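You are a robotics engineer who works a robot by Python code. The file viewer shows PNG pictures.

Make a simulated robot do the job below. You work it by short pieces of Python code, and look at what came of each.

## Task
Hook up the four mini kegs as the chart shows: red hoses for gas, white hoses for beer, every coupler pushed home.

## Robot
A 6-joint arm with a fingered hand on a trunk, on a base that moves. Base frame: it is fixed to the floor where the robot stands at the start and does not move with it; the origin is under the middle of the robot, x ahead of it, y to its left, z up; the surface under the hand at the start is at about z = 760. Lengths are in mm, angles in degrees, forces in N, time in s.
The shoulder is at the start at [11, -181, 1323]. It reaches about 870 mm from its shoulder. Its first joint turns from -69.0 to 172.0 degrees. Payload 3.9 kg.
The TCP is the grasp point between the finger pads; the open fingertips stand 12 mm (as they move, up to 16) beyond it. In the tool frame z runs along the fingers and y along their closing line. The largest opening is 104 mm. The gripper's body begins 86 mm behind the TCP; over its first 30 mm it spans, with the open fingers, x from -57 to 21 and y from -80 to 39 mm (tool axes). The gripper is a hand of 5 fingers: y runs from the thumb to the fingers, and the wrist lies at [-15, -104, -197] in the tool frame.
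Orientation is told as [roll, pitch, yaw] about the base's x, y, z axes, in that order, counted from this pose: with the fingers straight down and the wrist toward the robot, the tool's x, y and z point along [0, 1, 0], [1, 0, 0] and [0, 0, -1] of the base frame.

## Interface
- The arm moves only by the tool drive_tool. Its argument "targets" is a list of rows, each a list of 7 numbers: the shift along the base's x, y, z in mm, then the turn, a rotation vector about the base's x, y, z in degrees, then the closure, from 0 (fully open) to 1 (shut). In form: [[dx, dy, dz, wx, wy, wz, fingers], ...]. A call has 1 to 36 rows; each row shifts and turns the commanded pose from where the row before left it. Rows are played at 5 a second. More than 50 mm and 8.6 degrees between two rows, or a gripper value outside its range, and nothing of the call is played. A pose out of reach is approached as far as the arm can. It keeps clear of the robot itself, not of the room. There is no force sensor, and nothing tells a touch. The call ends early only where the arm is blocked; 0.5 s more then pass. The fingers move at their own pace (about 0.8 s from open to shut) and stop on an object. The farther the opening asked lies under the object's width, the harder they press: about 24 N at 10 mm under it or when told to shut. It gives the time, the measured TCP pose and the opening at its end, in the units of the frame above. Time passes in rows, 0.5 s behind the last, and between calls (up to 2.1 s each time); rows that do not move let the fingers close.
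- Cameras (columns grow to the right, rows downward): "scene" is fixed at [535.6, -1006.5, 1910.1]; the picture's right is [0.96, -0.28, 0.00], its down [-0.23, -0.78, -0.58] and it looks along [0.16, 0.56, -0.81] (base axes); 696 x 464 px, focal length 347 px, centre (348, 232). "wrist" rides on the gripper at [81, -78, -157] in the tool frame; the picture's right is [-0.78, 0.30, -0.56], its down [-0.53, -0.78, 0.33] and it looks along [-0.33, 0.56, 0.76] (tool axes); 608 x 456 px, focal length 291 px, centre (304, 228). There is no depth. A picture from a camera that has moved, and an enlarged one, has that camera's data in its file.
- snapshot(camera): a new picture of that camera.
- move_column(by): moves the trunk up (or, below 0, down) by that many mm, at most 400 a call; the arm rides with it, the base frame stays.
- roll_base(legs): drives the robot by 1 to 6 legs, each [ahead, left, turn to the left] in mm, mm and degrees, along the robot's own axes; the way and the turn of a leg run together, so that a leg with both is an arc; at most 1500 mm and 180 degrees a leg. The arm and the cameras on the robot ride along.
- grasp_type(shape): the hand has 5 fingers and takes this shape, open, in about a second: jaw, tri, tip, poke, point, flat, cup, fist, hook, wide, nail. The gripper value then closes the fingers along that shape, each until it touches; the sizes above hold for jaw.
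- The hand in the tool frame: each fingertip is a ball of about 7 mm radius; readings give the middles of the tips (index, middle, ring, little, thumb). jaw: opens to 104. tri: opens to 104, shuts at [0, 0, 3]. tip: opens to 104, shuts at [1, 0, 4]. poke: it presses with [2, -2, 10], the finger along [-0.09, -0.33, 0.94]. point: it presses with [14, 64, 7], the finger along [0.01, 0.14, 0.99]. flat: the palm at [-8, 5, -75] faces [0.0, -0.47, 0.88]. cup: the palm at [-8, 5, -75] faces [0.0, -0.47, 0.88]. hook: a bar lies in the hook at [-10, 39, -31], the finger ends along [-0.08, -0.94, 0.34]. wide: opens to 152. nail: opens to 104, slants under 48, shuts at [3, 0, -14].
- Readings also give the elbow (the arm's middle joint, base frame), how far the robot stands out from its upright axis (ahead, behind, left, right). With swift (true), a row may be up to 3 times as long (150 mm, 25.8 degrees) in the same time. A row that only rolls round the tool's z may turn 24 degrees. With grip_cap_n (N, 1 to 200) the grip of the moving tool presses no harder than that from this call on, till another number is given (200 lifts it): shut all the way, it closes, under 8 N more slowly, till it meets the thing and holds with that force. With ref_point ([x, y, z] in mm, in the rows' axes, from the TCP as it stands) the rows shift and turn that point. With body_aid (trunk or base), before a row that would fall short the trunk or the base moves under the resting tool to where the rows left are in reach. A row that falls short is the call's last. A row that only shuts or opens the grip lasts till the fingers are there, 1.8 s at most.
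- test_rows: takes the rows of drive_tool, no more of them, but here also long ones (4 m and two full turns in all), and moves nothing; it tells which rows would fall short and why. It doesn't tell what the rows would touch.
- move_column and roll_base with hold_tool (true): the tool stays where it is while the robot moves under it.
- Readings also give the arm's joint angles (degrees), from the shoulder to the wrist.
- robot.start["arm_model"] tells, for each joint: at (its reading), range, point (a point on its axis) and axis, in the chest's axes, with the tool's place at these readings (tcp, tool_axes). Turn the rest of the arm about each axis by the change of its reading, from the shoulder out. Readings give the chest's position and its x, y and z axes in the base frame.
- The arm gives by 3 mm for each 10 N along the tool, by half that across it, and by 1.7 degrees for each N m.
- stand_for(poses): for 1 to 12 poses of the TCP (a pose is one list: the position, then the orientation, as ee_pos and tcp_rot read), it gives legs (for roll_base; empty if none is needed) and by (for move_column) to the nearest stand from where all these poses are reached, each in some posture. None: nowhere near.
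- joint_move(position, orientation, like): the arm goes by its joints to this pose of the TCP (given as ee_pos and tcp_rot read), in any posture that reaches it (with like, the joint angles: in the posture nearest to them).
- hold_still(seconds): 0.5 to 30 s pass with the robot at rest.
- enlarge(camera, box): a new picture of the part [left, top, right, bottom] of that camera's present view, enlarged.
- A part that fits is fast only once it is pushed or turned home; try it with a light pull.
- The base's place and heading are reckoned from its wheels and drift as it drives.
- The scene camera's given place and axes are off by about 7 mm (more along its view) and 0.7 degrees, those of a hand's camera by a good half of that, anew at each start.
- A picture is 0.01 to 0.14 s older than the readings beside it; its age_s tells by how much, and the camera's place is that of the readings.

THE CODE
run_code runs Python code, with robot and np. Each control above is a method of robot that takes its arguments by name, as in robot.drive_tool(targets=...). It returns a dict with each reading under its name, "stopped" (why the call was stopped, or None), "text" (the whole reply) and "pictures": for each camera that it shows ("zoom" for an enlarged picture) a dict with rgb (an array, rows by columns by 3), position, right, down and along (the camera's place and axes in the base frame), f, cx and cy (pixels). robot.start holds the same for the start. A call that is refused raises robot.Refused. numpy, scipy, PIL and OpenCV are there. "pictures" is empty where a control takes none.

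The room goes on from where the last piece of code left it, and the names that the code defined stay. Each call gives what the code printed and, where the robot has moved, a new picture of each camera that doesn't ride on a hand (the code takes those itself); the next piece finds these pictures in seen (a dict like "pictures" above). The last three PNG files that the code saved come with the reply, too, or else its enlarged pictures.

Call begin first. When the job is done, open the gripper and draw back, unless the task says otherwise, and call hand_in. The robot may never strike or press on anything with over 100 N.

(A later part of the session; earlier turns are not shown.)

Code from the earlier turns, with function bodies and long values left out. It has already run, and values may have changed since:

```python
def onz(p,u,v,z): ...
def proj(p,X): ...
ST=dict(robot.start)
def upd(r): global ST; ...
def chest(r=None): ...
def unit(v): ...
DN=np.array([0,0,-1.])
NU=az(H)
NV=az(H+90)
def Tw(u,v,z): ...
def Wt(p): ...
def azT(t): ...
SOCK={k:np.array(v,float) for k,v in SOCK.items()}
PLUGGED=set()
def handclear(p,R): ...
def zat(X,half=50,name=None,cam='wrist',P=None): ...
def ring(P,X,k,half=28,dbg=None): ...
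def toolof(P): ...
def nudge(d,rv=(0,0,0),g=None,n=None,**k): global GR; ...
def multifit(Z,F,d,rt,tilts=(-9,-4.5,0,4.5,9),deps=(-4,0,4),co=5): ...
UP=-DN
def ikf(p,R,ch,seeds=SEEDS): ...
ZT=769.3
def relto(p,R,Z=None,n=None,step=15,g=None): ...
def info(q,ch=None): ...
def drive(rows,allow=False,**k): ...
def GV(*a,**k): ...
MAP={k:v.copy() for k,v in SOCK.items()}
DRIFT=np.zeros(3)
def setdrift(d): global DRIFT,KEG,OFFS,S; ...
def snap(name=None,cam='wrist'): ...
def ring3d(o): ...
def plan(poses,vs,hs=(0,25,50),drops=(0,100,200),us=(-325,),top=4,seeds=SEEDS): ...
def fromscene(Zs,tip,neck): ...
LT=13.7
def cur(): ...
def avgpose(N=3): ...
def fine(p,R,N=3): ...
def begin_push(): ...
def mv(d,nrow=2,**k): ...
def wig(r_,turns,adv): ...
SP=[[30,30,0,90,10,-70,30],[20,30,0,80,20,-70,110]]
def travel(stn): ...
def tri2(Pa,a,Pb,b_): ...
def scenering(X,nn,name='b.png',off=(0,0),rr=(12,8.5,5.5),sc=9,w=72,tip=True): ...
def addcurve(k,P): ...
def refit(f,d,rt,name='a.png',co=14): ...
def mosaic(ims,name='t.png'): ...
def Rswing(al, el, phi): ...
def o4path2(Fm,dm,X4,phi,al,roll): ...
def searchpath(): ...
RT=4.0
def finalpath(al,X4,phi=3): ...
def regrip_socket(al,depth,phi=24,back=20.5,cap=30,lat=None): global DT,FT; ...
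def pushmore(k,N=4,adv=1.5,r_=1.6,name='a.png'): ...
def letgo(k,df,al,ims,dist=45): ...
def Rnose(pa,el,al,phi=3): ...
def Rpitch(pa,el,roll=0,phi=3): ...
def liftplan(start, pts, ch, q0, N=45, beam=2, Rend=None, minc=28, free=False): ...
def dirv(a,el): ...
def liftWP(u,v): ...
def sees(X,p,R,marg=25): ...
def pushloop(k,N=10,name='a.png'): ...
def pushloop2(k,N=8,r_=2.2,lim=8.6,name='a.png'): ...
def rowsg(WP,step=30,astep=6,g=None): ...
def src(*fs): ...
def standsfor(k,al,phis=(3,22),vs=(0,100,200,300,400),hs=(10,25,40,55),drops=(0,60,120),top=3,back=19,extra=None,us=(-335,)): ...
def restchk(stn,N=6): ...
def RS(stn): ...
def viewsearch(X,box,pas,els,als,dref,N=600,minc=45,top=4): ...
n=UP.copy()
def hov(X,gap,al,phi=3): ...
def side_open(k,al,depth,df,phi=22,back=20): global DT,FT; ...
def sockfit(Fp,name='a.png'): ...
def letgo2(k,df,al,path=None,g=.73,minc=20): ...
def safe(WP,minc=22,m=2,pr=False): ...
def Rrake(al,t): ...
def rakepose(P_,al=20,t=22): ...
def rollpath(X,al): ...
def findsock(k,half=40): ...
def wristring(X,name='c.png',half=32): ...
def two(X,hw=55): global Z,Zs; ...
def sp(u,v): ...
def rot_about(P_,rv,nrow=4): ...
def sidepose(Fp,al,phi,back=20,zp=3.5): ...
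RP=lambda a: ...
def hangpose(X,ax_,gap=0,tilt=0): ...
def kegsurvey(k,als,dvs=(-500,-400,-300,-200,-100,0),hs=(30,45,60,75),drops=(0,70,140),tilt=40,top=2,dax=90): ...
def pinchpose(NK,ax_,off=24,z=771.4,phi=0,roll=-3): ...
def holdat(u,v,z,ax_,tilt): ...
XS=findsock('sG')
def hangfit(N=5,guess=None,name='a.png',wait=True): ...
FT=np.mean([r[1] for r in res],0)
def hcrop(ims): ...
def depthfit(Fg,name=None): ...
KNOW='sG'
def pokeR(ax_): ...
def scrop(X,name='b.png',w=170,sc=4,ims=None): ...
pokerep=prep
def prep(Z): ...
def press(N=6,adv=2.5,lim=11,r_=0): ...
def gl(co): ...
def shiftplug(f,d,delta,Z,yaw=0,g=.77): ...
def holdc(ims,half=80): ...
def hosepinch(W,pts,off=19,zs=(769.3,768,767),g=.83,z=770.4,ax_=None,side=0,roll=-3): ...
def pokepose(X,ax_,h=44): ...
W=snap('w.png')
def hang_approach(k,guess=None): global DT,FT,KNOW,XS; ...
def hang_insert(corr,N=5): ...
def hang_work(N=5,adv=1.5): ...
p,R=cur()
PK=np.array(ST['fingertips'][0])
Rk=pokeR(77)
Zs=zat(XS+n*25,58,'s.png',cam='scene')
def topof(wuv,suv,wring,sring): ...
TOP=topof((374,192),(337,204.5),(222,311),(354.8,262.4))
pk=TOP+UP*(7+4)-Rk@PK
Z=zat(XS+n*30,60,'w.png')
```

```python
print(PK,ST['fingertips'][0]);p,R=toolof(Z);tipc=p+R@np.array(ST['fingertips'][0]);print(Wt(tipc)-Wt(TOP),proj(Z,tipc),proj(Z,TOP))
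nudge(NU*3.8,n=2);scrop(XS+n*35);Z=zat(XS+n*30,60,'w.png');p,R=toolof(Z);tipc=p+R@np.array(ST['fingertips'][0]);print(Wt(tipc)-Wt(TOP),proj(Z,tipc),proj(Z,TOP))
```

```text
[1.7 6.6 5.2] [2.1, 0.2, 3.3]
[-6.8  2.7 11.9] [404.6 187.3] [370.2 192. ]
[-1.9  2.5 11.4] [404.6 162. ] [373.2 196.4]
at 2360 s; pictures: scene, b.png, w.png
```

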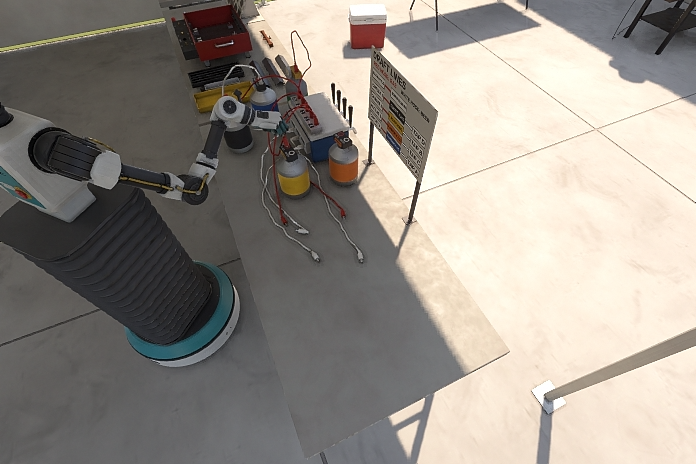

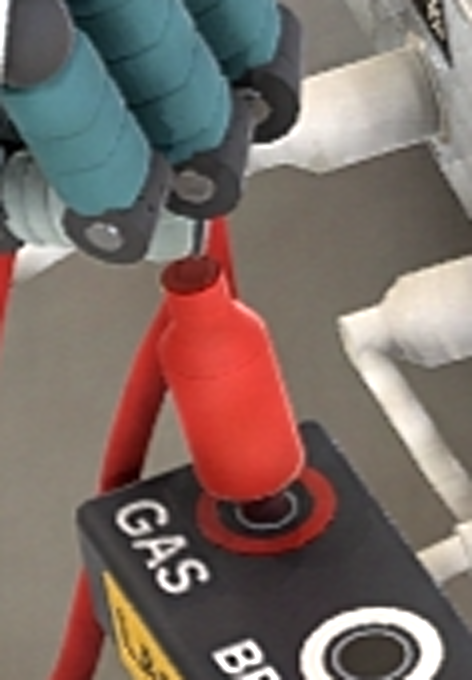

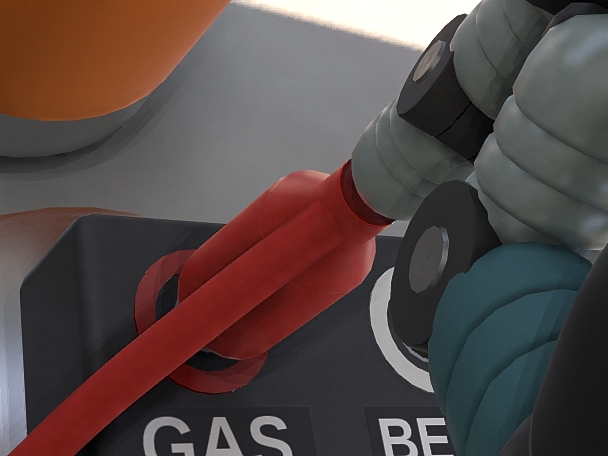

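```python
PK=np.array([2.2,0.,3.2]);nudge(NU*1.6-NV*1.6,n=2);begin_push();pokerep('start');mv(-n*3.5,2);mv(-n*2.5,2);pokerep('touch');mv(NU*3.3-n*.8,3);pokerep('steer')
h,df=press(5,adv=1.6,lim=7,r_=1.6);scrop(XS+n*30)
```

```text
start top 52.4 deficit -0.9 side [-0.1 -0.2  0. ] lat [-5.9 -0.8  0. ] tip [2.1 0.2 3.3]
  touch top 50.6 deficit 2.8 side [-0.8  0.4  0. ] lat [-5.9 -0.6  0. ] tip [1.7 1.  3. ]
  steer top 48.3 deficit 2.2 side [-0.1 -0.1  0. ] lat [-2.4 -0.2  0. ] tip [2.1 0.2 3.6]
   top 47.0 deficit 1.3 side [-0.9  0.3  0. ] lat [-2.8  0.1  0. ] tip [2.  1.  2.7]
   top 45.8 deficit 1.7 side [-0.3  0.6  0. ] lat [-2.2  0.3  0. ] tip [2.  1.  2.7]
   top 45.0 deficit 2.7 side [0.2 0.1 0. ] lat [-4.4  1.   0. ] tip [ 2.9 -1.7  2. ]
   top 43.3 deficit 3.1 side [ 0.9 -0.3  0. ] lat [-8.3  1.3  0. ] tip [ 3.1 -6.2  1. ]
at 2371 s; pictures: scene, a.png, b.png
```

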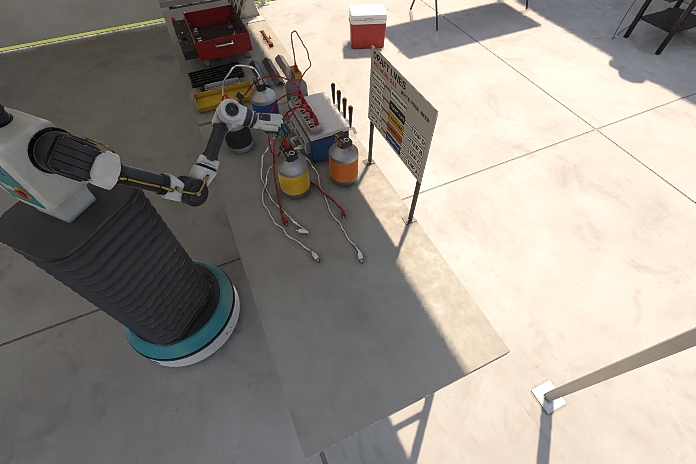

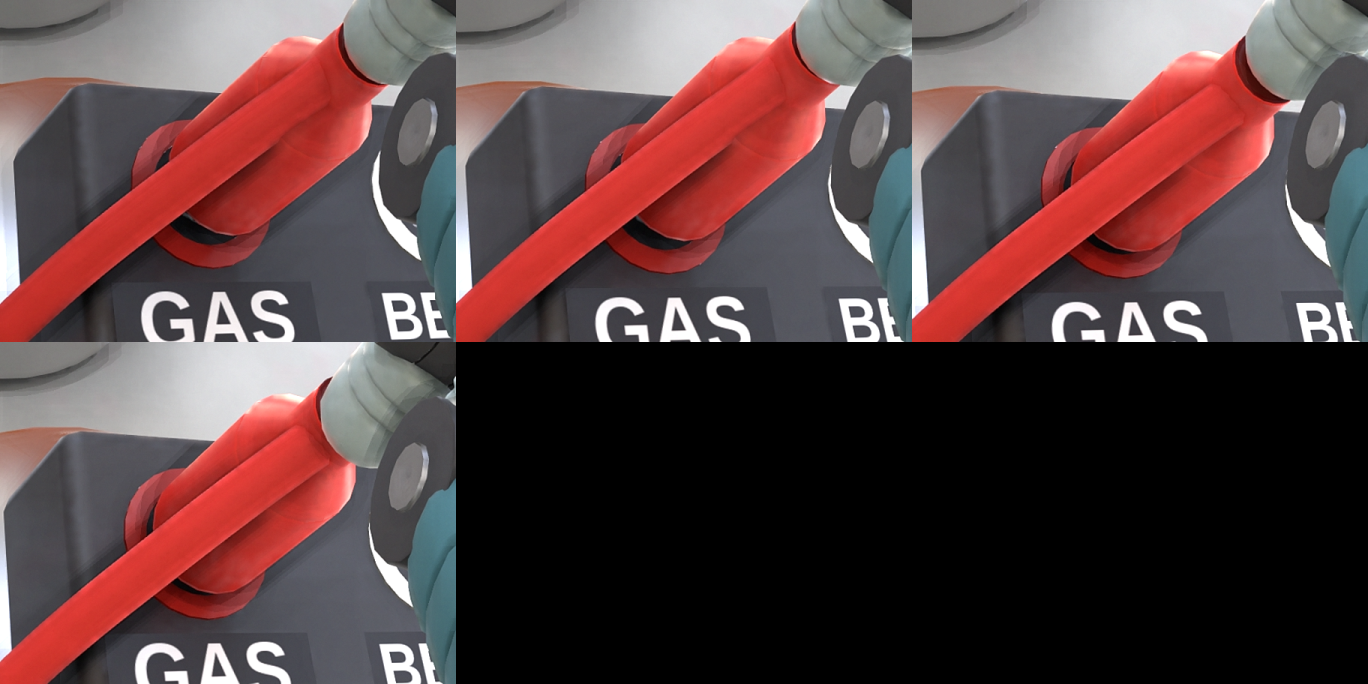

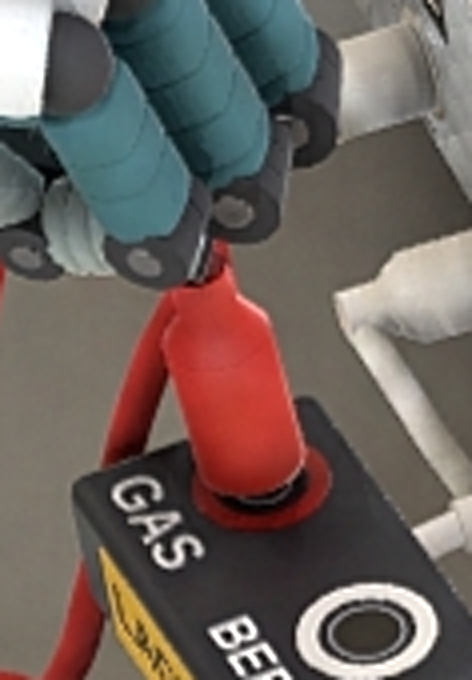

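```python
def recenter(bias=1.8,h=47):
    nudge([0,0,0],n=2);p,R=avgpose(3);tipc=p+R@np.array(ST['fingertips'][0]);tgt=XS+UP*(h+7)+unit(R[:,1]*[1,1,0])*bias;print('recenter',(tgt-tipc).round(1),ST['fingertips'][0]);nudge(tgt-tipc,n=3)
mv(n*9,3);recenter(1.8,47);begin_push();pokerep('start');mv(-n*3,2);mv(-n*2.5,2);pokerep('touch')
def presshome(N=9,lim=9.3):
    ims=[];h,df,sd,lat=pokerep('now');yh=unit(cur()[1][:,1]*[1,1,0])
    for i in range(N):
        c=-lat*.5
        if np.linalg.norm(lat)>1.8: mv(c,1)
        wig(1.9,1,float(np.clip(lim+.5-df,0.3,2.0)));h,df,sd,lat=pokerep();hcrop(ims)
        if np.linalg.norm(lat)>6 or (h<39.3 and df>8.3): break
    mosaic(ims[-6:],'a.png');scrop(XS+n*28);return h,df
h,df=presshome()
```

```text
recenter [ 5.7 -1.1 -2.8] [2.2, -0.9, 2.7]
  start top 47.1 deficit -0.4 side [-0.2 -0.   0. ] lat [ 1.6 -0.   0. ] tip [ 2.2 -0.9  2.7]
  touch top 43.5 deficit 1.3 side [0.2 0.1 0. ] lat [ 3.5 -0.   0. ] tip [2.3 0.6 3. ]
  now top 43.5 deficit 1.3 side [0.2 0.1 0. ] lat [ 3.5 -0.   0. ] tip [2.3 0.6 3. ]
   top 43.6 deficit 3.4 side [ 1.  -1.8  0. ] lat [ 1.6 -2.6  0. ] tip [ 1.5 -0.2  2.6]
   top 41.9 deficit 3.9 side [ 1.  -1.4  0. ] lat [-0.   0.2  0. ] tip [ 2.5 -1.2  2.6]
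   top 42.2 deficit 6.5 side [ 0.5 -0.7  0. ] lat [-2.4  1.1  0. ] tip [ 2.5 -3.1  2.2]
   top 41.3 deficit 7.3 side [ 1.8 -1.5  0. ] lat [-2.   1.1  0. ] tip [ 3.7 -5.2  1.2]
   top 40.7 deficit 8.4 side [ 1.  -0.7  0. ] lat [-2.8  1.   0. ] tip [ 3.3 -6.   0.6]
   top 40.7 deficit 9.6 side [ 1.3 -1.3  0. ] lat [-2.1 -0.7  0. ] tip [ 2.6 -6.7  0. ]
   top 36.0 deficit 5.8 side [ 0.3 -1.9  0. ] lat [-1.  -0.7  0. ] tip [ 2.9 -6.   1. ]
   top 35.8 deficit 7.5 side [ 0.4 -1.9  0. ] lat [-0.9 -0.7  0. ] tip [ 2.9 -6.   1. ]
   top 35.9 deficit 9.7 side [ 0.7 -2.5  0. ] lat [-0.6 -1.3  0. ] tip [ 2.9 -6.   1. ]
at 2400 s; pictures: scene, a.png, b.png
```

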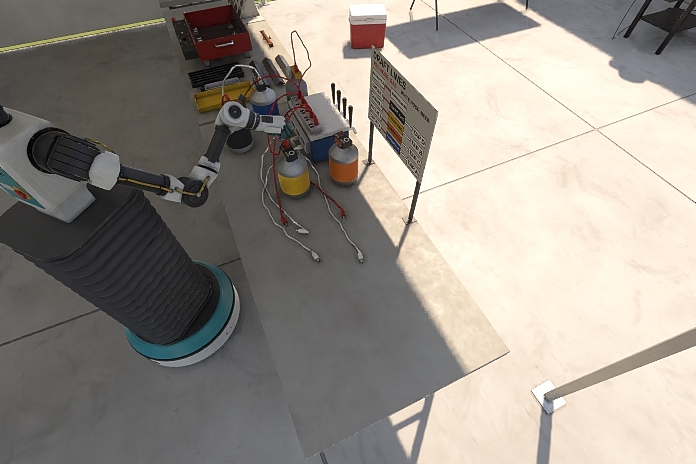

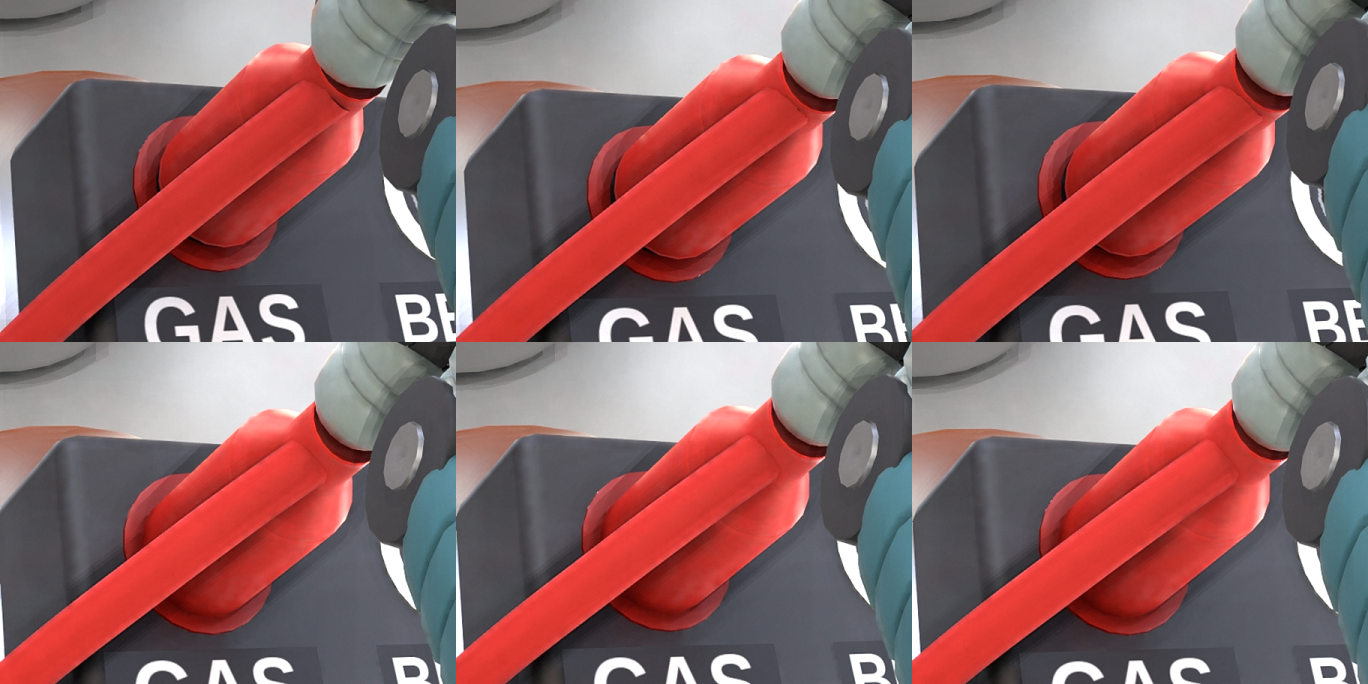

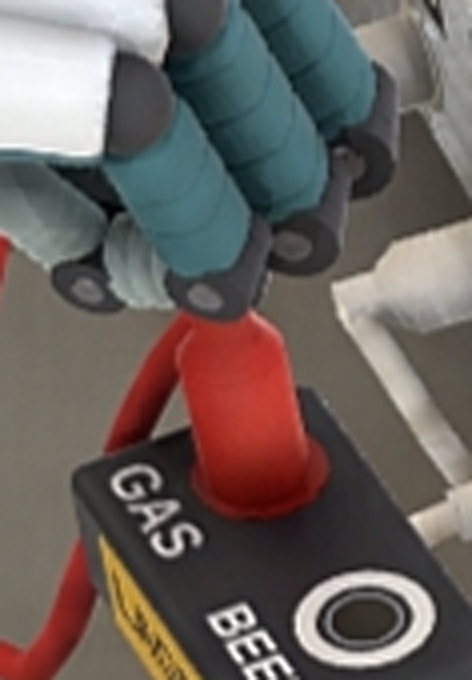

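```python
mv(n*(df+2),3);nudge(n*60,n=4);PLUGGED.add('lG');scrop(XS+n*25);GR=0.;r=upd(robot.grasp_type(shape='tri'));nudge([0,0,0],g=.8,n=2)
Zs=zat(Tw(370,60,900),100,'s.png',cam='scene')
addcurve('r4',[(498,290,990),(480,300,1040),(420,310,1040),(340,280,970),(290,200,880),(280,130,860),(310,100,920),(325,70,1000)])
X=MAP['aG']+NU*22+NV*32
for ax_,tl in ((110,30),(90,30),(90,42),(70,40)):
    hp=hangpose(X,ax_,0,tl);print(ax_,tl,handclear(*hp)[:2])
    o=plan([(hp[0]+UP*55-NV*25,hp[1]),hp,pokepose(X,ax_+8,36)],(-350,-250,-150,-50,50),hs=(30,45,60),drops=(70,130,190,250),us=(-310,),seeds=SP,top=2)
```

```text
110 30 [(59, 'kega', 8), (93, 'sign', 16)]
   (32.3, 32, (63, 'pllG', 13), (-310, 50, 45, 70), [[34, 50, 78, 27, -50, 18], [33, 44, 74, 21, -44, 19], [45, 47, 60, 45, -54, -5]])
   (31.3, 40, (57, 'pllG', 13), (-310, -150, 60, 130), [[46, 48, 77, 12, -62, 28], [43, 43, 73, 6, -55, 30], [50, 49, 65, 29, -60, 14]])
90 30 [(57, 'kega', 8), (85, 'pllG', 0)]
   (17.3, 27, (36, 'pllG', 13), (-310, -50, 45, 70), [[53, 24, 60, -20, -56, 36], [52, 21, 52, -27, -48, 44], [53, 28, 55, 1, -55, 26]])
   (16.0, 40, (34, 'pllG', 13), (-310, 50, 45, 70), [[42, 38, 72, -4, -58, 35], [40, 34, 67, -11, -52, 40], [42, 42, 66, 16, -56, 25]])
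90 42 [(40, 'pllG', 0), (48, 'kega', 8)]
   (-7.3, 15, (-1, 'pllG', 13), (-310, 50, 30, 130), [[57, 16, 66, -21, -46, 28], [54, 13, 61, -29, -39, 36], [67, 19, 52, 5, -59, 12]])
   (-8.7, 16, (-3, 'pllG', 13), (-310, 50, 30, 190), [[65, 16, 71, -17, -55, 22], [60, 13, 69, -23, -49, 28], [73, 20, 58, 5, -69, 11]])
70 40 [(49, 'kega', 8), (63, 'pllG', 0)]
   (7.2, 7, (21, 'pllG', 13), (-310, 50, 30, 130), [[66, 10, 46, -52, -53, 54], [64, 8, 39, -60, -49, 65], [68, 14, 46, -21, -60, 37]])
   (7.0, 7, (21, 'pllG', 12), (-310, 50, 30, 190), [[73, 10, 52, -47, -59, 45], [69, 8, 49, -52, -55, 53], [75, 14, 52, -19, -69, 33]])
at 2406 s; pictures: scene, b.png, s.png
```

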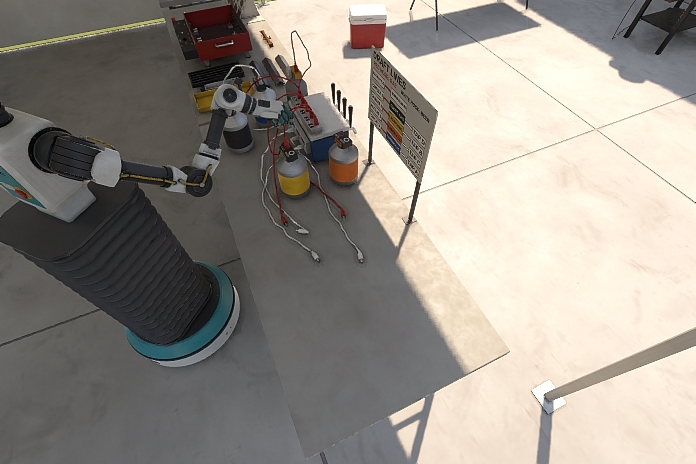

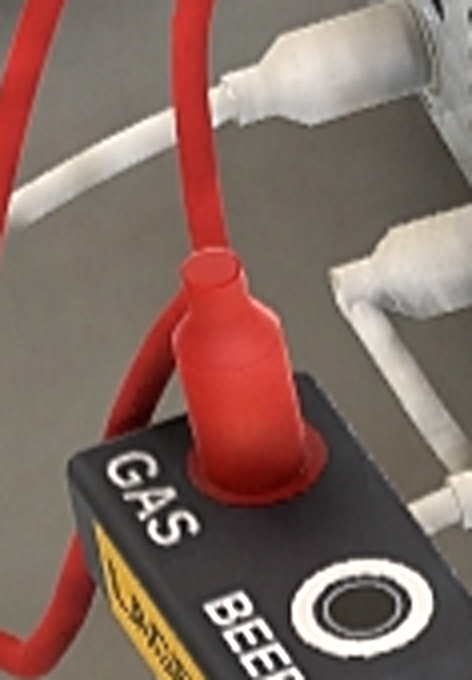

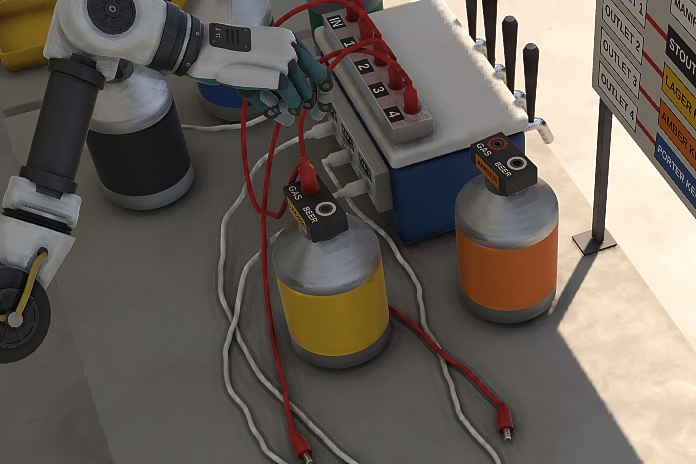

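```python
Zs=zat(Tw(460,-180,770),58,'s.png',cam='scene')
NK=Tw(474,-163,ZT);pp,Rp=pinchpose(NK,108,19);print(handclear(pp,Rp))
hp=hangpose(X,110,0,30)
o=plan([(pp,Rp),(pp+UP*70,Rp),holdat(485,-150,950,108,20),holdat(500,-110,1100,108,30),(hp[0]+UP*55-NV*25,hp[1]),hp,pokepose(X,116,36)],(-300,-250,-200,-150),hs=(48,54,60),drops=(110,140,170),us=(-312,),seeds=SP,top=4)
```

```text
[(32, 'table', 8), (37, 'hr3', 8), (43, 'kegl', 12)]
   (20.1, 20, (62, 'pllG', 13), (-312, -150, 48, 110), [[23, 37, 66, 22, -52, 20], [22, 43, 77, 26, -62, 24], [11, 56, 92, 22, -52, 42], [30, 54, 96, 19, -63, 35], [60, 25, 62, -1, -55, 16], [58, 22, 56, -5, -47, 19], [66, 27, 45, 14, -54, 5]])
   (19.9, 20, (58, 'pllG', 13), (-312, -150, 48, 140), [[21, 41, 74, 25, -56, 23], [22, 47, 83, 29, -65, 27], [10, 63, 96, 26, -53, 47], [34, 56, 98, 22, -67, 34], [64, 26, 64, 0, -59, 14], [60, 23, 60, -4, -52, 18], [69, 28, 50, 14, -59, 5]])
   (18.2, 18, (61, 'pllG', 15), (-312, -200, 54, 110), [[19, 40, 68, 21, -52, 28], [18, 47, 79, 25, -61, 32], [4, 62, 93, 20, -51, 54], [25, 59, 97, 18, -63, 44], [60, 28, 59, -4, -54, 20], [58, 25, 52, -9, -46, 25], [66, 30, 43, 12, -52, 9]])
   (16.0, 16, (58, 'pllG', 13), (-312, -200, 48, 170), [[28, 37, 76, 19, -64, 24], [31, 41, 84, 23, -73, 25], [26, 52, 97, 21, -66, 36], [50, 42, 94, 13, -76, 24], [73, 20, 56, -6, -59, 14], [70, 18, 52, -10, -52, 19], [79, 23, 41, 8, -58, 6]])
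at 2406 s; pictures: s.png
```

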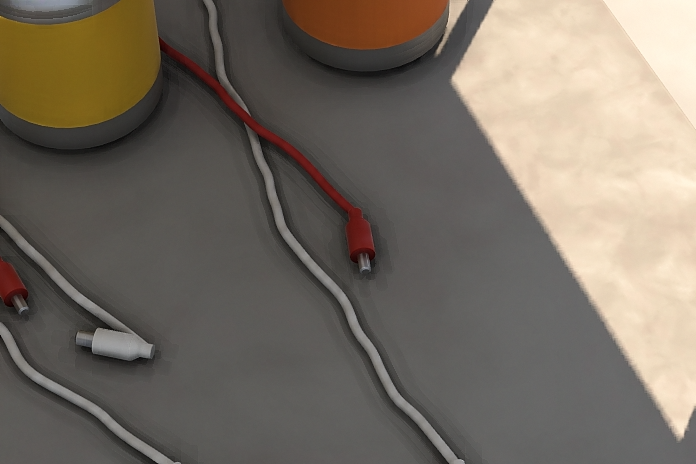

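```python
f3,d3=fromscene(Zs,(365,270),(357,212))
def hover_tail(f,d,ax_,rt=4.0,co=18,back=62):
    global W
    pv,Rv=pinchpose(f-d*39,ax_,19);pv=pv+UP*62-azT(ax_)*back;q1=ikf(pv,Rv,chest(),SP);print(info(q1));GV(pv,Rv,q1=q1,minc=15,g=.8)
    f1,d1,Z=refit(f,d,rt,'a.png',co=co);W=zat(f1-d1*40,100,'w.png');print('neck px',proj(W,f1-d1*39),'shift',Wt(f1)-Wt(f));return f1,d1
travel((-320,-180,50,130))
f1,d1=hover_tail(f3+NU*10,d3,108)
```

```text
scene plug [ 459.8 -204.1  769.3] -107.8 52
stand (-400, -13, 46.6, 0.0) None
t 2408.6 pos [600.5, 236.6, 1334.9] rot [18.6, -42.6, 24.3] gap 20.8 q [45.5, 28.9, 0.0, 105.5, 9.1, -71.0, 29.6] base [-96.9, -27.1, 54.7] stop None
stand (-315, -185, 49.8, 2.0) None
stand (-315, -185, 49.8, 130.0) None
q[23, 50, 0, 71, 34, -58, 20] T[495, -208, 833] det -0.69 d[-43, -14, -89] z[5, 2, -100] cl(93, 'table', 8)
t 2416.5 pos [815.1, -92.9, 830.9] rot [-0.1, -3.0, 26.4] gap 20.8 q [21.9, 50.0, 0.0, 72.9, 33.0, -58.7, 21.6] base [12.1, -184.9, 57.9] stop None
plug [ 477.8 -193.5  769.4] -102.1 score 0.72 tool [ 15.6 -13.6  61.8]
neck px [314.  240.4] shift [ 8.  10.7  0.1]
at 2417 s; pictures: scene, a.png, w.png
```

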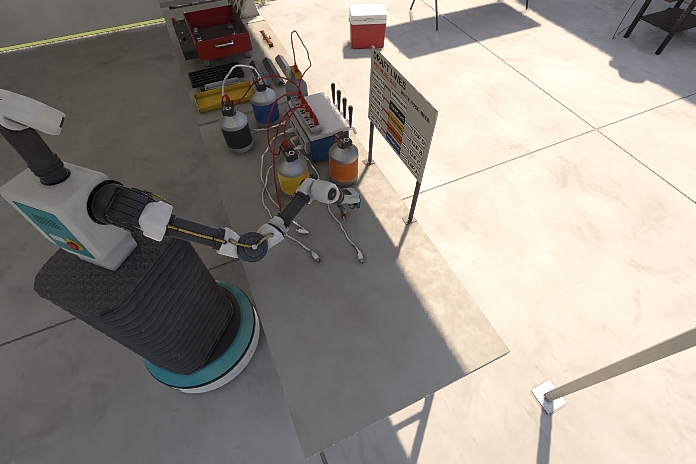

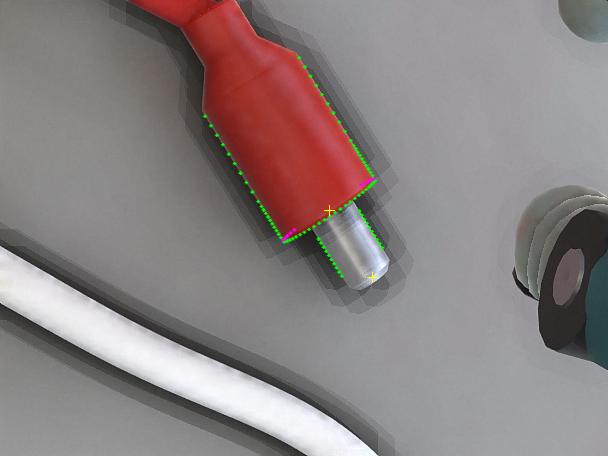

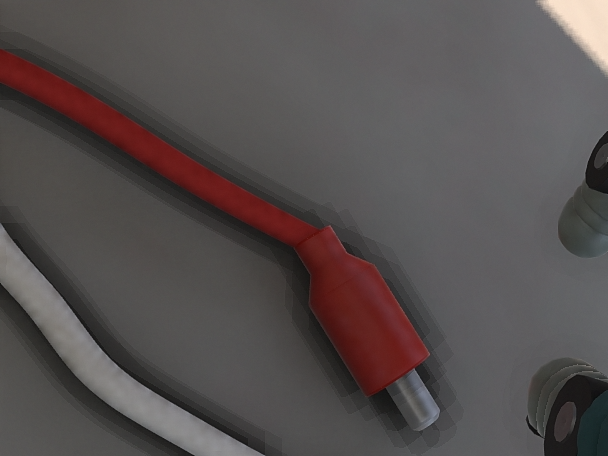

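```python
setdrift(DRIFT+(f1-f3)*[1,1,0]*.85)
hosepinch(W,[(313,241),(240,204),(170,163)],off=21,z=770.0)
```

```text
[array([ 485.8, -155.3,  769.3]), array([ 479.6, -137.2,  768. ]), array([ 474.8, -119.7,  767. ])] 107.2
   (array([ 30.,  36.,   0.,  62.,  18., -54.,  21.]), 37, (66, 'kegl', 15), [(30, 'table', 8), (38, 'hr3', 8)])
  fine [ 0.   0.5 -4.5] [-0.2 -0.1  0.1]
z 772.9947987393406
[[9.7, 5.3, 5.5], [-8.1, 6.5, 6.5], [-25.4, -7.2, -55.1], [-35.8, -8.0, -61.6], [1.7, -13.0, 5.4]]
[[9.7, 5.3, 5.5], [-8.2, 6.3, 4.9], [-24.5, -4.0, -65.0], [-36.9, -5.2, -70.1], [1.5, -12.0, 4.1]]
at 2425 s; pictures: scene, a.png
```

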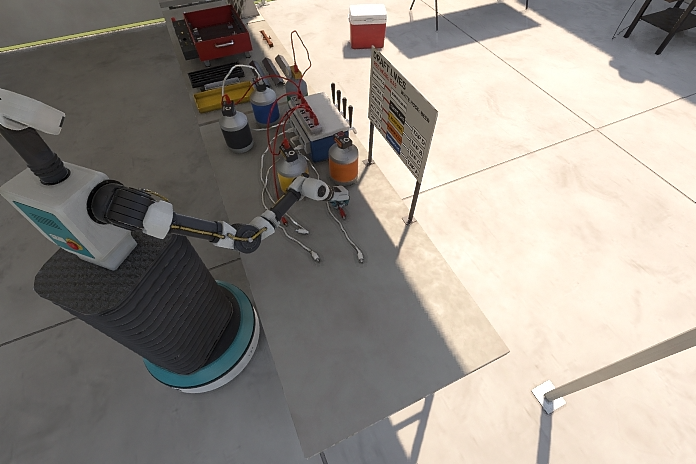

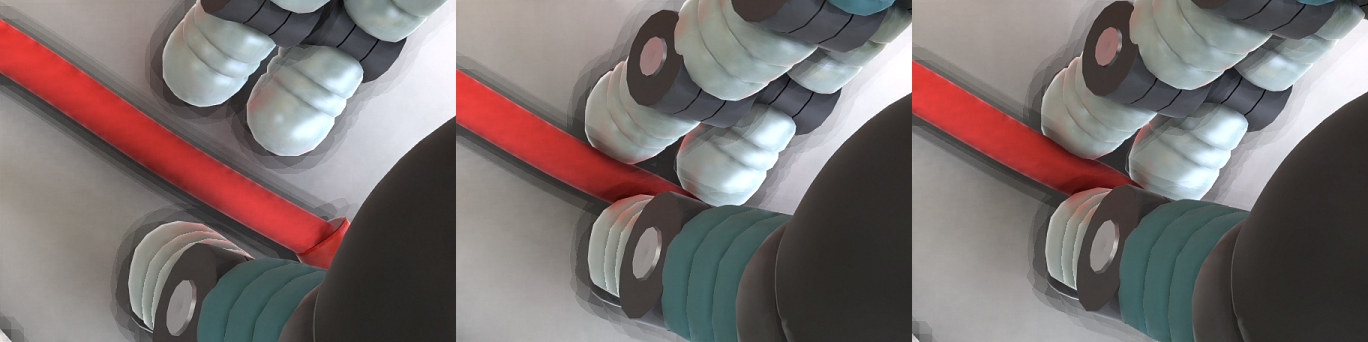

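```python
X=SOCK['aG'];hp=hangpose(X,110,0,30);p,R=cur()
WP=[(p+UP*70,R),holdat(485,-140,950,108,20),holdat(500,-100,1100,108,30),(hp[0]+UP*62-NV*25,hp[1])];safe(WP);drive(rowsg(WP,step=22,astep=5));print(ST['fingertips'][:2],ST['fingertips'][4])
Zs=zat(Tw(470,60,950),85,'s.png',cam='scene');W=snap('w.png')
```

```text
path: arm (89, 'kegl', 15) hand (65, 'kegl', 12) score 24
[[9.7, 5.3, 5.5], [-7.8, 6.1, 4.7]] [0.9, -11.0, 4.5]
at 2432 s; pictures: scene, s.png, w.png
```

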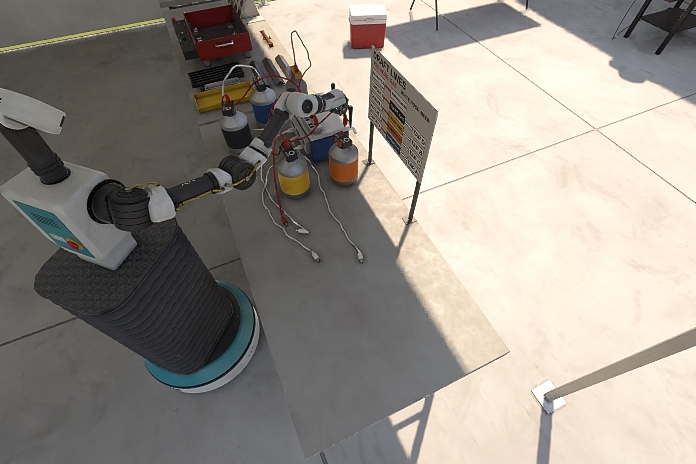

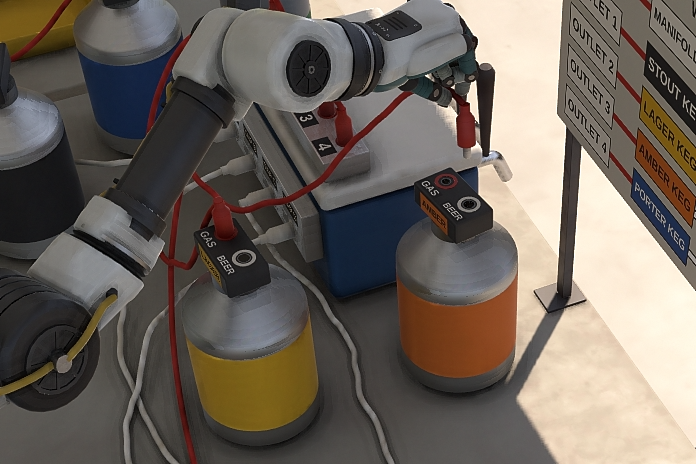

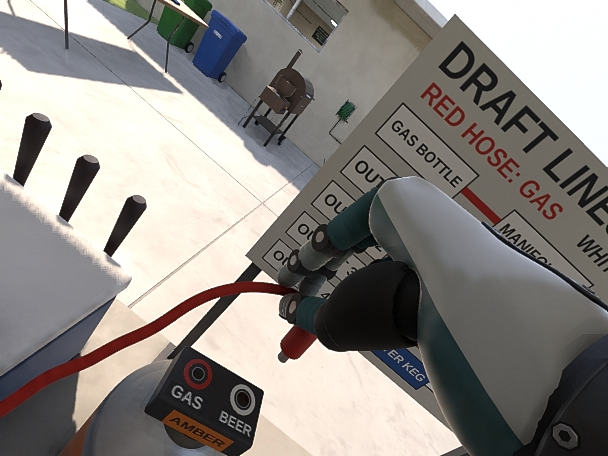

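```python
hang_approach('aG')
```

```text
socket aG [845.2 173.9 988.7] vs map [-15.3   3.2   2.7] z-based [-13.3   3.2   0. ] inl 1.0 elev 54
z-based [562.6  52.  986. ] size [560.7  52.3 988.7] best [561.9  52.1 986.9] inl 1.0
0.66 F tool [-25.3 -24.5  41.1] neck tool [-23.2  -5.1   7.3] d [ 0.  -0.1 -1. ]
0.68 F tool [-22.6 -24.   41.4] neck tool [-23.3  -5.1   7.3] d [ 0.  0. -1.]
0.68 F tool [-24.2 -24.3  41.3] neck tool [-23.4  -5.    7.5] d [ 0. -0. -1.]
path: arm (71, 'pllG', 13) hand (72, 'kega', 8) score 21
  fine [-0.6  2.3 -4.9] [-0.1 -0.   0. ]
px/mm u [ 3.1 -6.4] v [-6.6 -6. ] z [ 5.3 -4.5]
px per mm: u [11.8 -3.6] v [-5.3 -7.7] z [ -0.3 -10.6]
[9.7, 5.3, 5.5]
at 2448 s; pictures: scene, t.png, a.png, b.png
```

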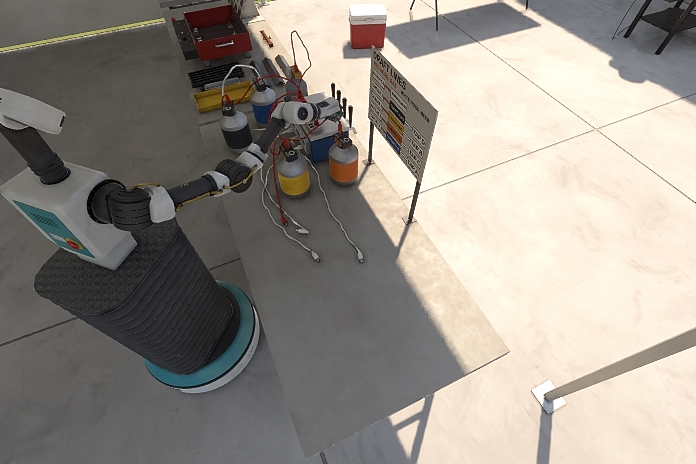

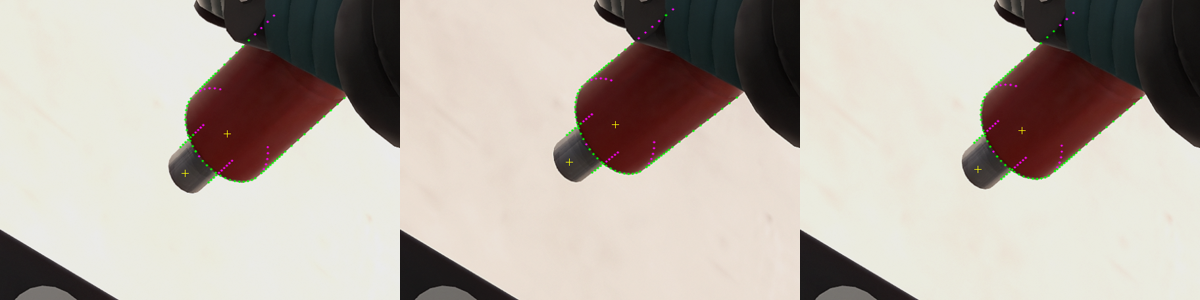

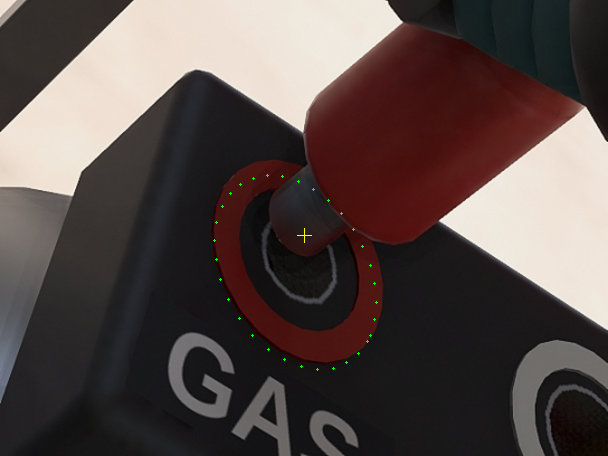

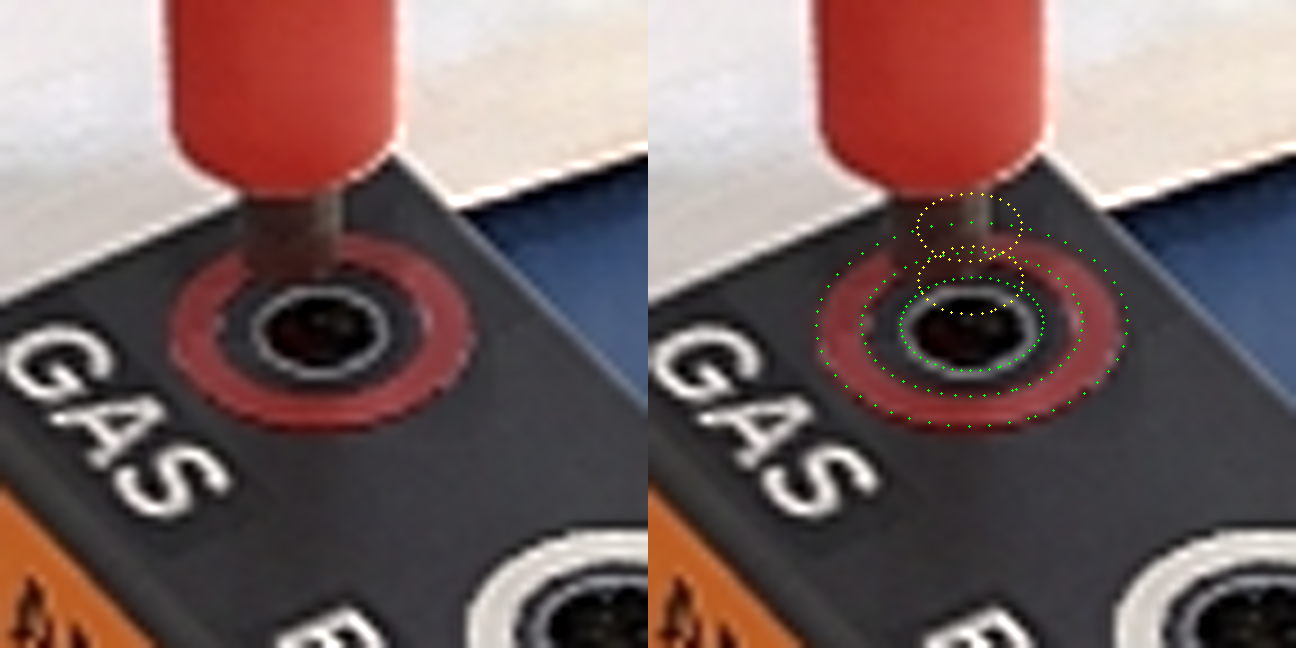

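```python
def tipoff(N=3):
    out=[]
    for i in range(N):
        if i: nudge([0,0,0],n=1)
        p,R=cur();Z=zat(XS+n*8,45);F_,d_,q=multifit(Z,p+R@FT,DN,RT,co=5,tilts=(-4,0,4),deps=(0,))[0];o_=ring(Z,XS,KNOW)
        if o_ is None: continue
        X_=.5*ring3d(o_)+.5*onz(Z,*o_['uv'],XS[2]);t_=Wt(F_+d_*LT)-Wt(X_);nk=Wt(F_-d_*39)-Wt(X_);print('  tip',t_.round(1),'neck',nk.round(1),round(q,2),round(o_['inl'],2));out.append(np.r_[nk[:2],t_[2]])
    return np.mean(out,0)
r=upd(robot.hold_still(seconds=6));e=tipoff();Z=wristring(XS,'a.png',half=45);Zs=scenering(XS,n,'b.png')
```

```text
tip [-2.1  2.7  3.6] neck [ 0.8  1.8 56.2] 0.6 0.84
  tip [-2.1  2.7  3.5] neck [ 1.   1.8 56.1] 0.6 0.84
  tip [-2.1  2.7  3.5] neck [ 1.1  1.7 56.1] 0.59 0.84
px/mm u [ 3.1 -6.4] v [-6.6 -6. ] z [ 5.3 -4.5]
px per mm: u [11.8 -3.6] v [-5.3 -7.7] z [ -0.3 -10.6]
at 2455 s; pictures: scene, a.png, b.png
```

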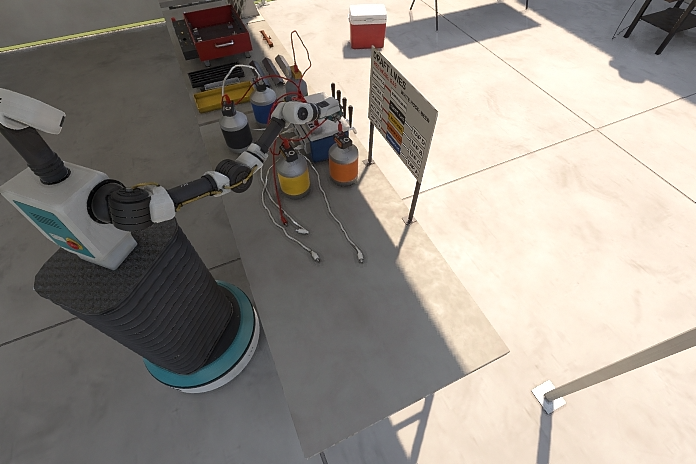

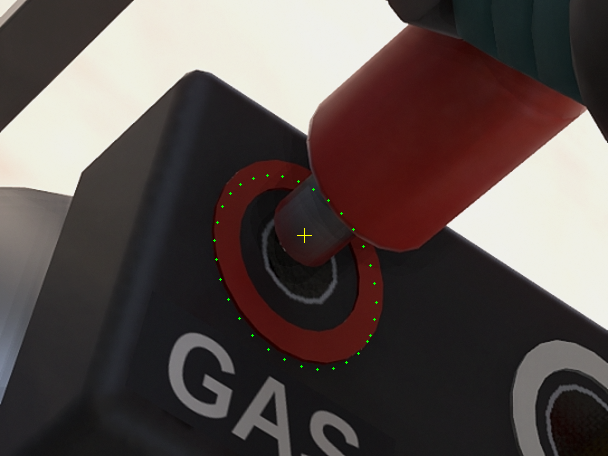

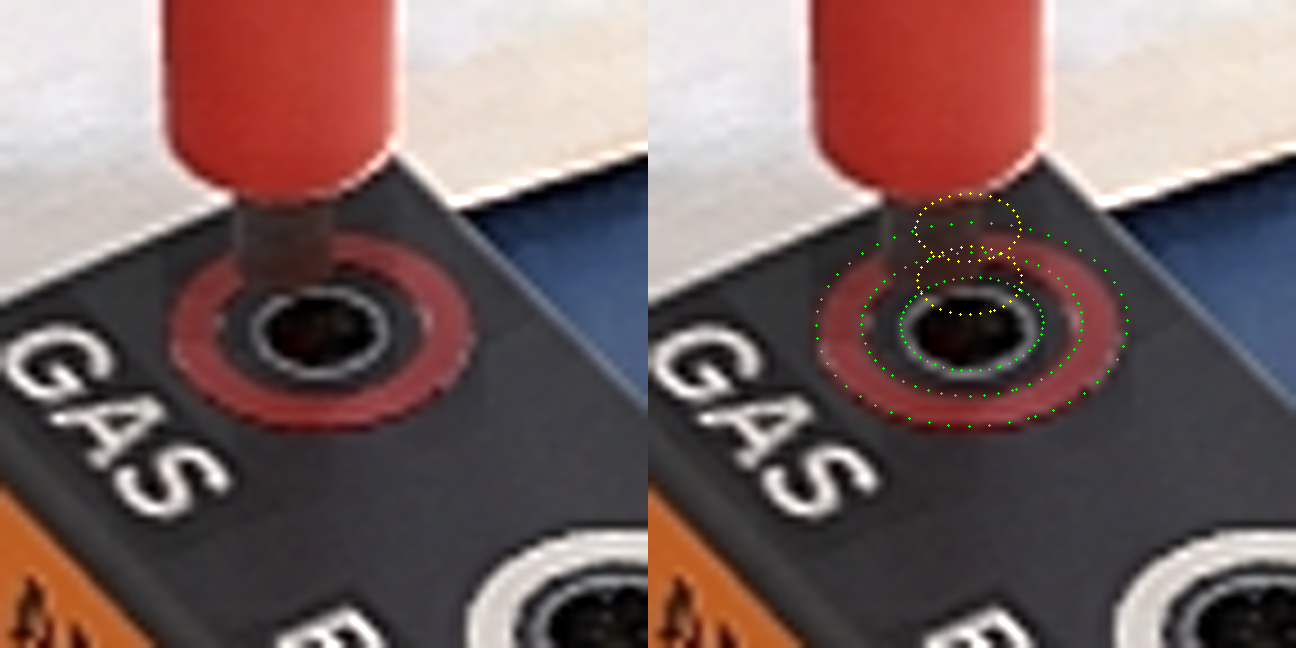

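```python
nudge(NU*1.9-NV*2.3,n=4);nudge([0,0,0],n=6);e=tipoff(1);ims=[]
for dz in (5,4,2.5): nudge(-n*dz,n=4);hcrop(ims)
mosaic(ims,'a.png');scrop(XS+n*22,w=150)
```

```text
tip [2.3 0.3 2.1] neck [ 2.   0.3 54.8] 0.64 0.89
at 2461 s; pictures: scene, a.png, b.png
```

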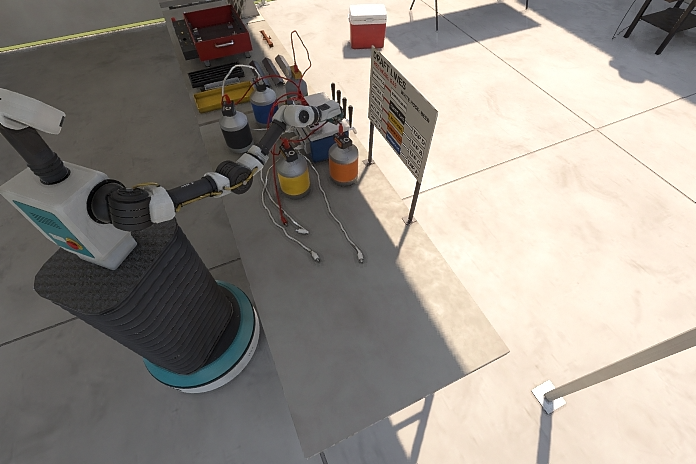

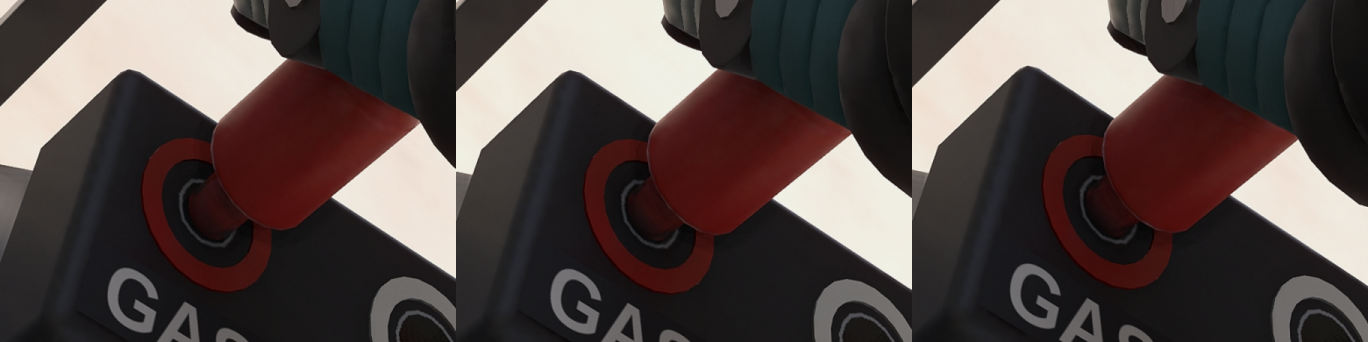

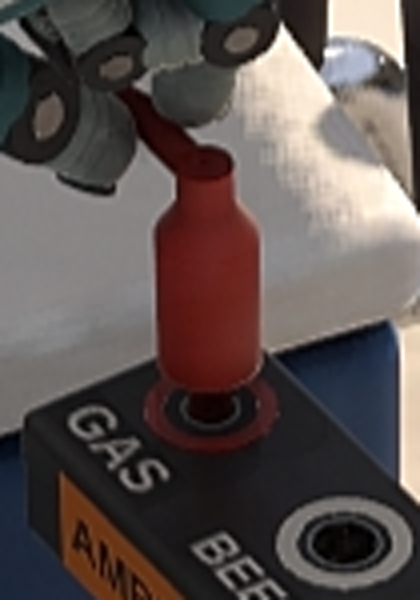

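```python
hang_work(5,1.4)
```

```text
[[9.7, 5.3, 5.5], [-7.8, 6.1, 4.7]] [0.9, -11.0, 4.5]
at 2471 s; pictures: scene, a.png, b.png
```

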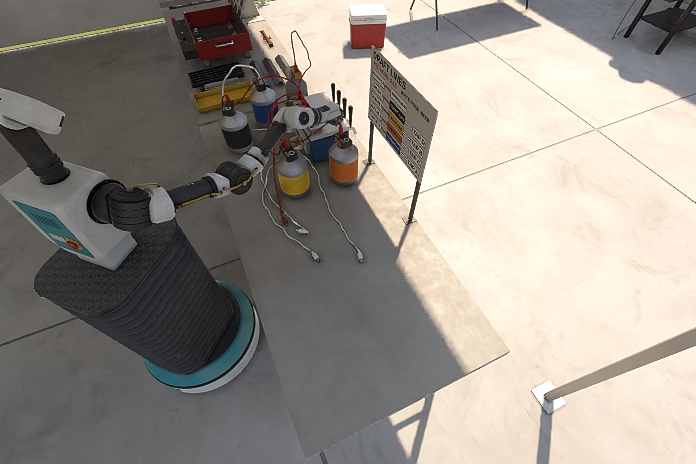

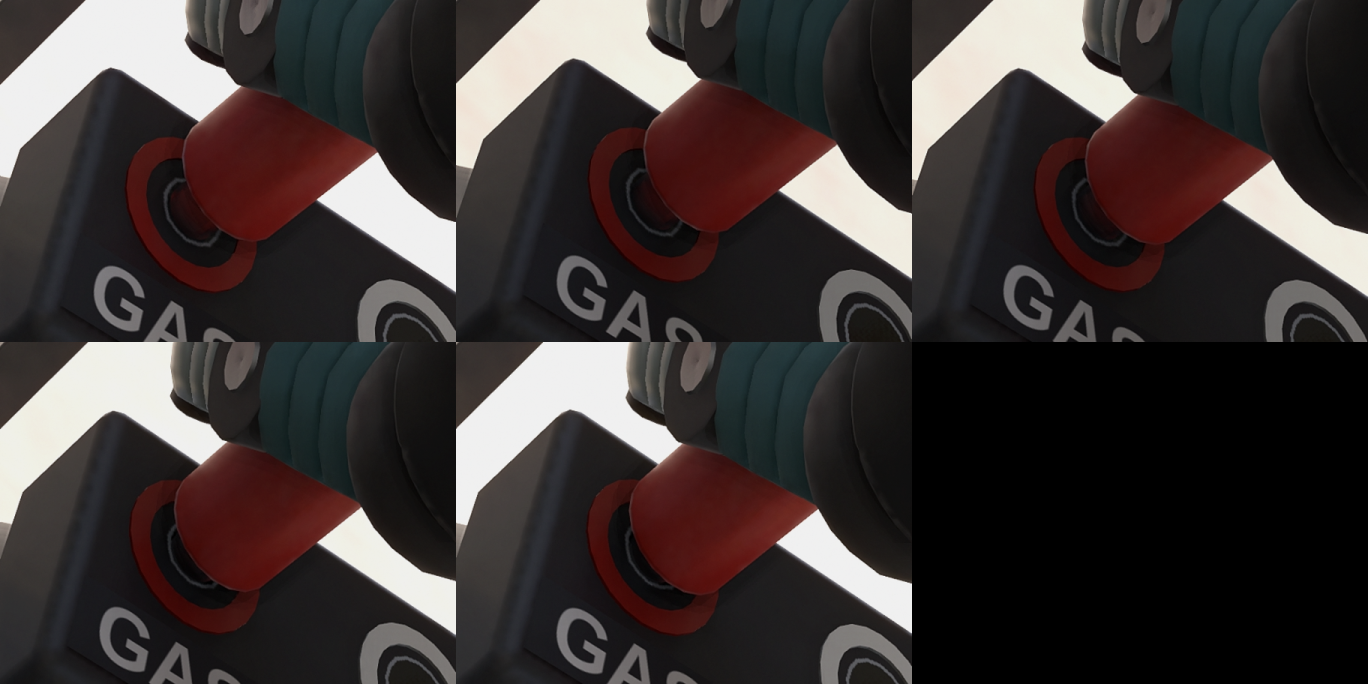

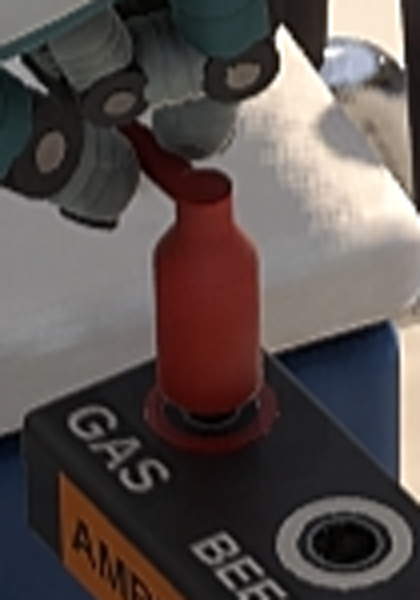

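```python
def release_poke(ax_,h=46):
    global Rk,Z,Zs,GR
    nudge(n*1.5,n=1);nudge([0,0,0],g=.76);p,R=cur();nudge(-R[:,2]*22,n=4);nudge(n*26,n=3)
    GR=0.;upd(robot.grasp_type(shape='poke'));Rk=pokeR(ax_);pk=XS+UP*(h+7+22)-Rk@PK;safe([(pk,Rk),(pk-UP*40,Rk)]);relto(pk,Rk,step=10);nudge([0,0,0],n=2)
    Z=zat(XS+n*28,60,'w.png');Zs=zat(XS+n*25,58,'s.png',cam='scene');print('wrist',proj(Z,XS),proj(Z,XS+n*h),'scene',proj(Zs,XS),proj(Zs,XS+n*h),ST['fingertips'][0])
release_poke(112)
```

```text
path: arm (102, 'pllG', 13) hand (51, 'kega', 8) score 9
wrist [227.  311.8] [375.7 176.5] scene [347.7 261.2] [346.2 206. ] [2.9, -0.4, 3.6]
at 2479 s; pictures: scene, w.png, s.png
```

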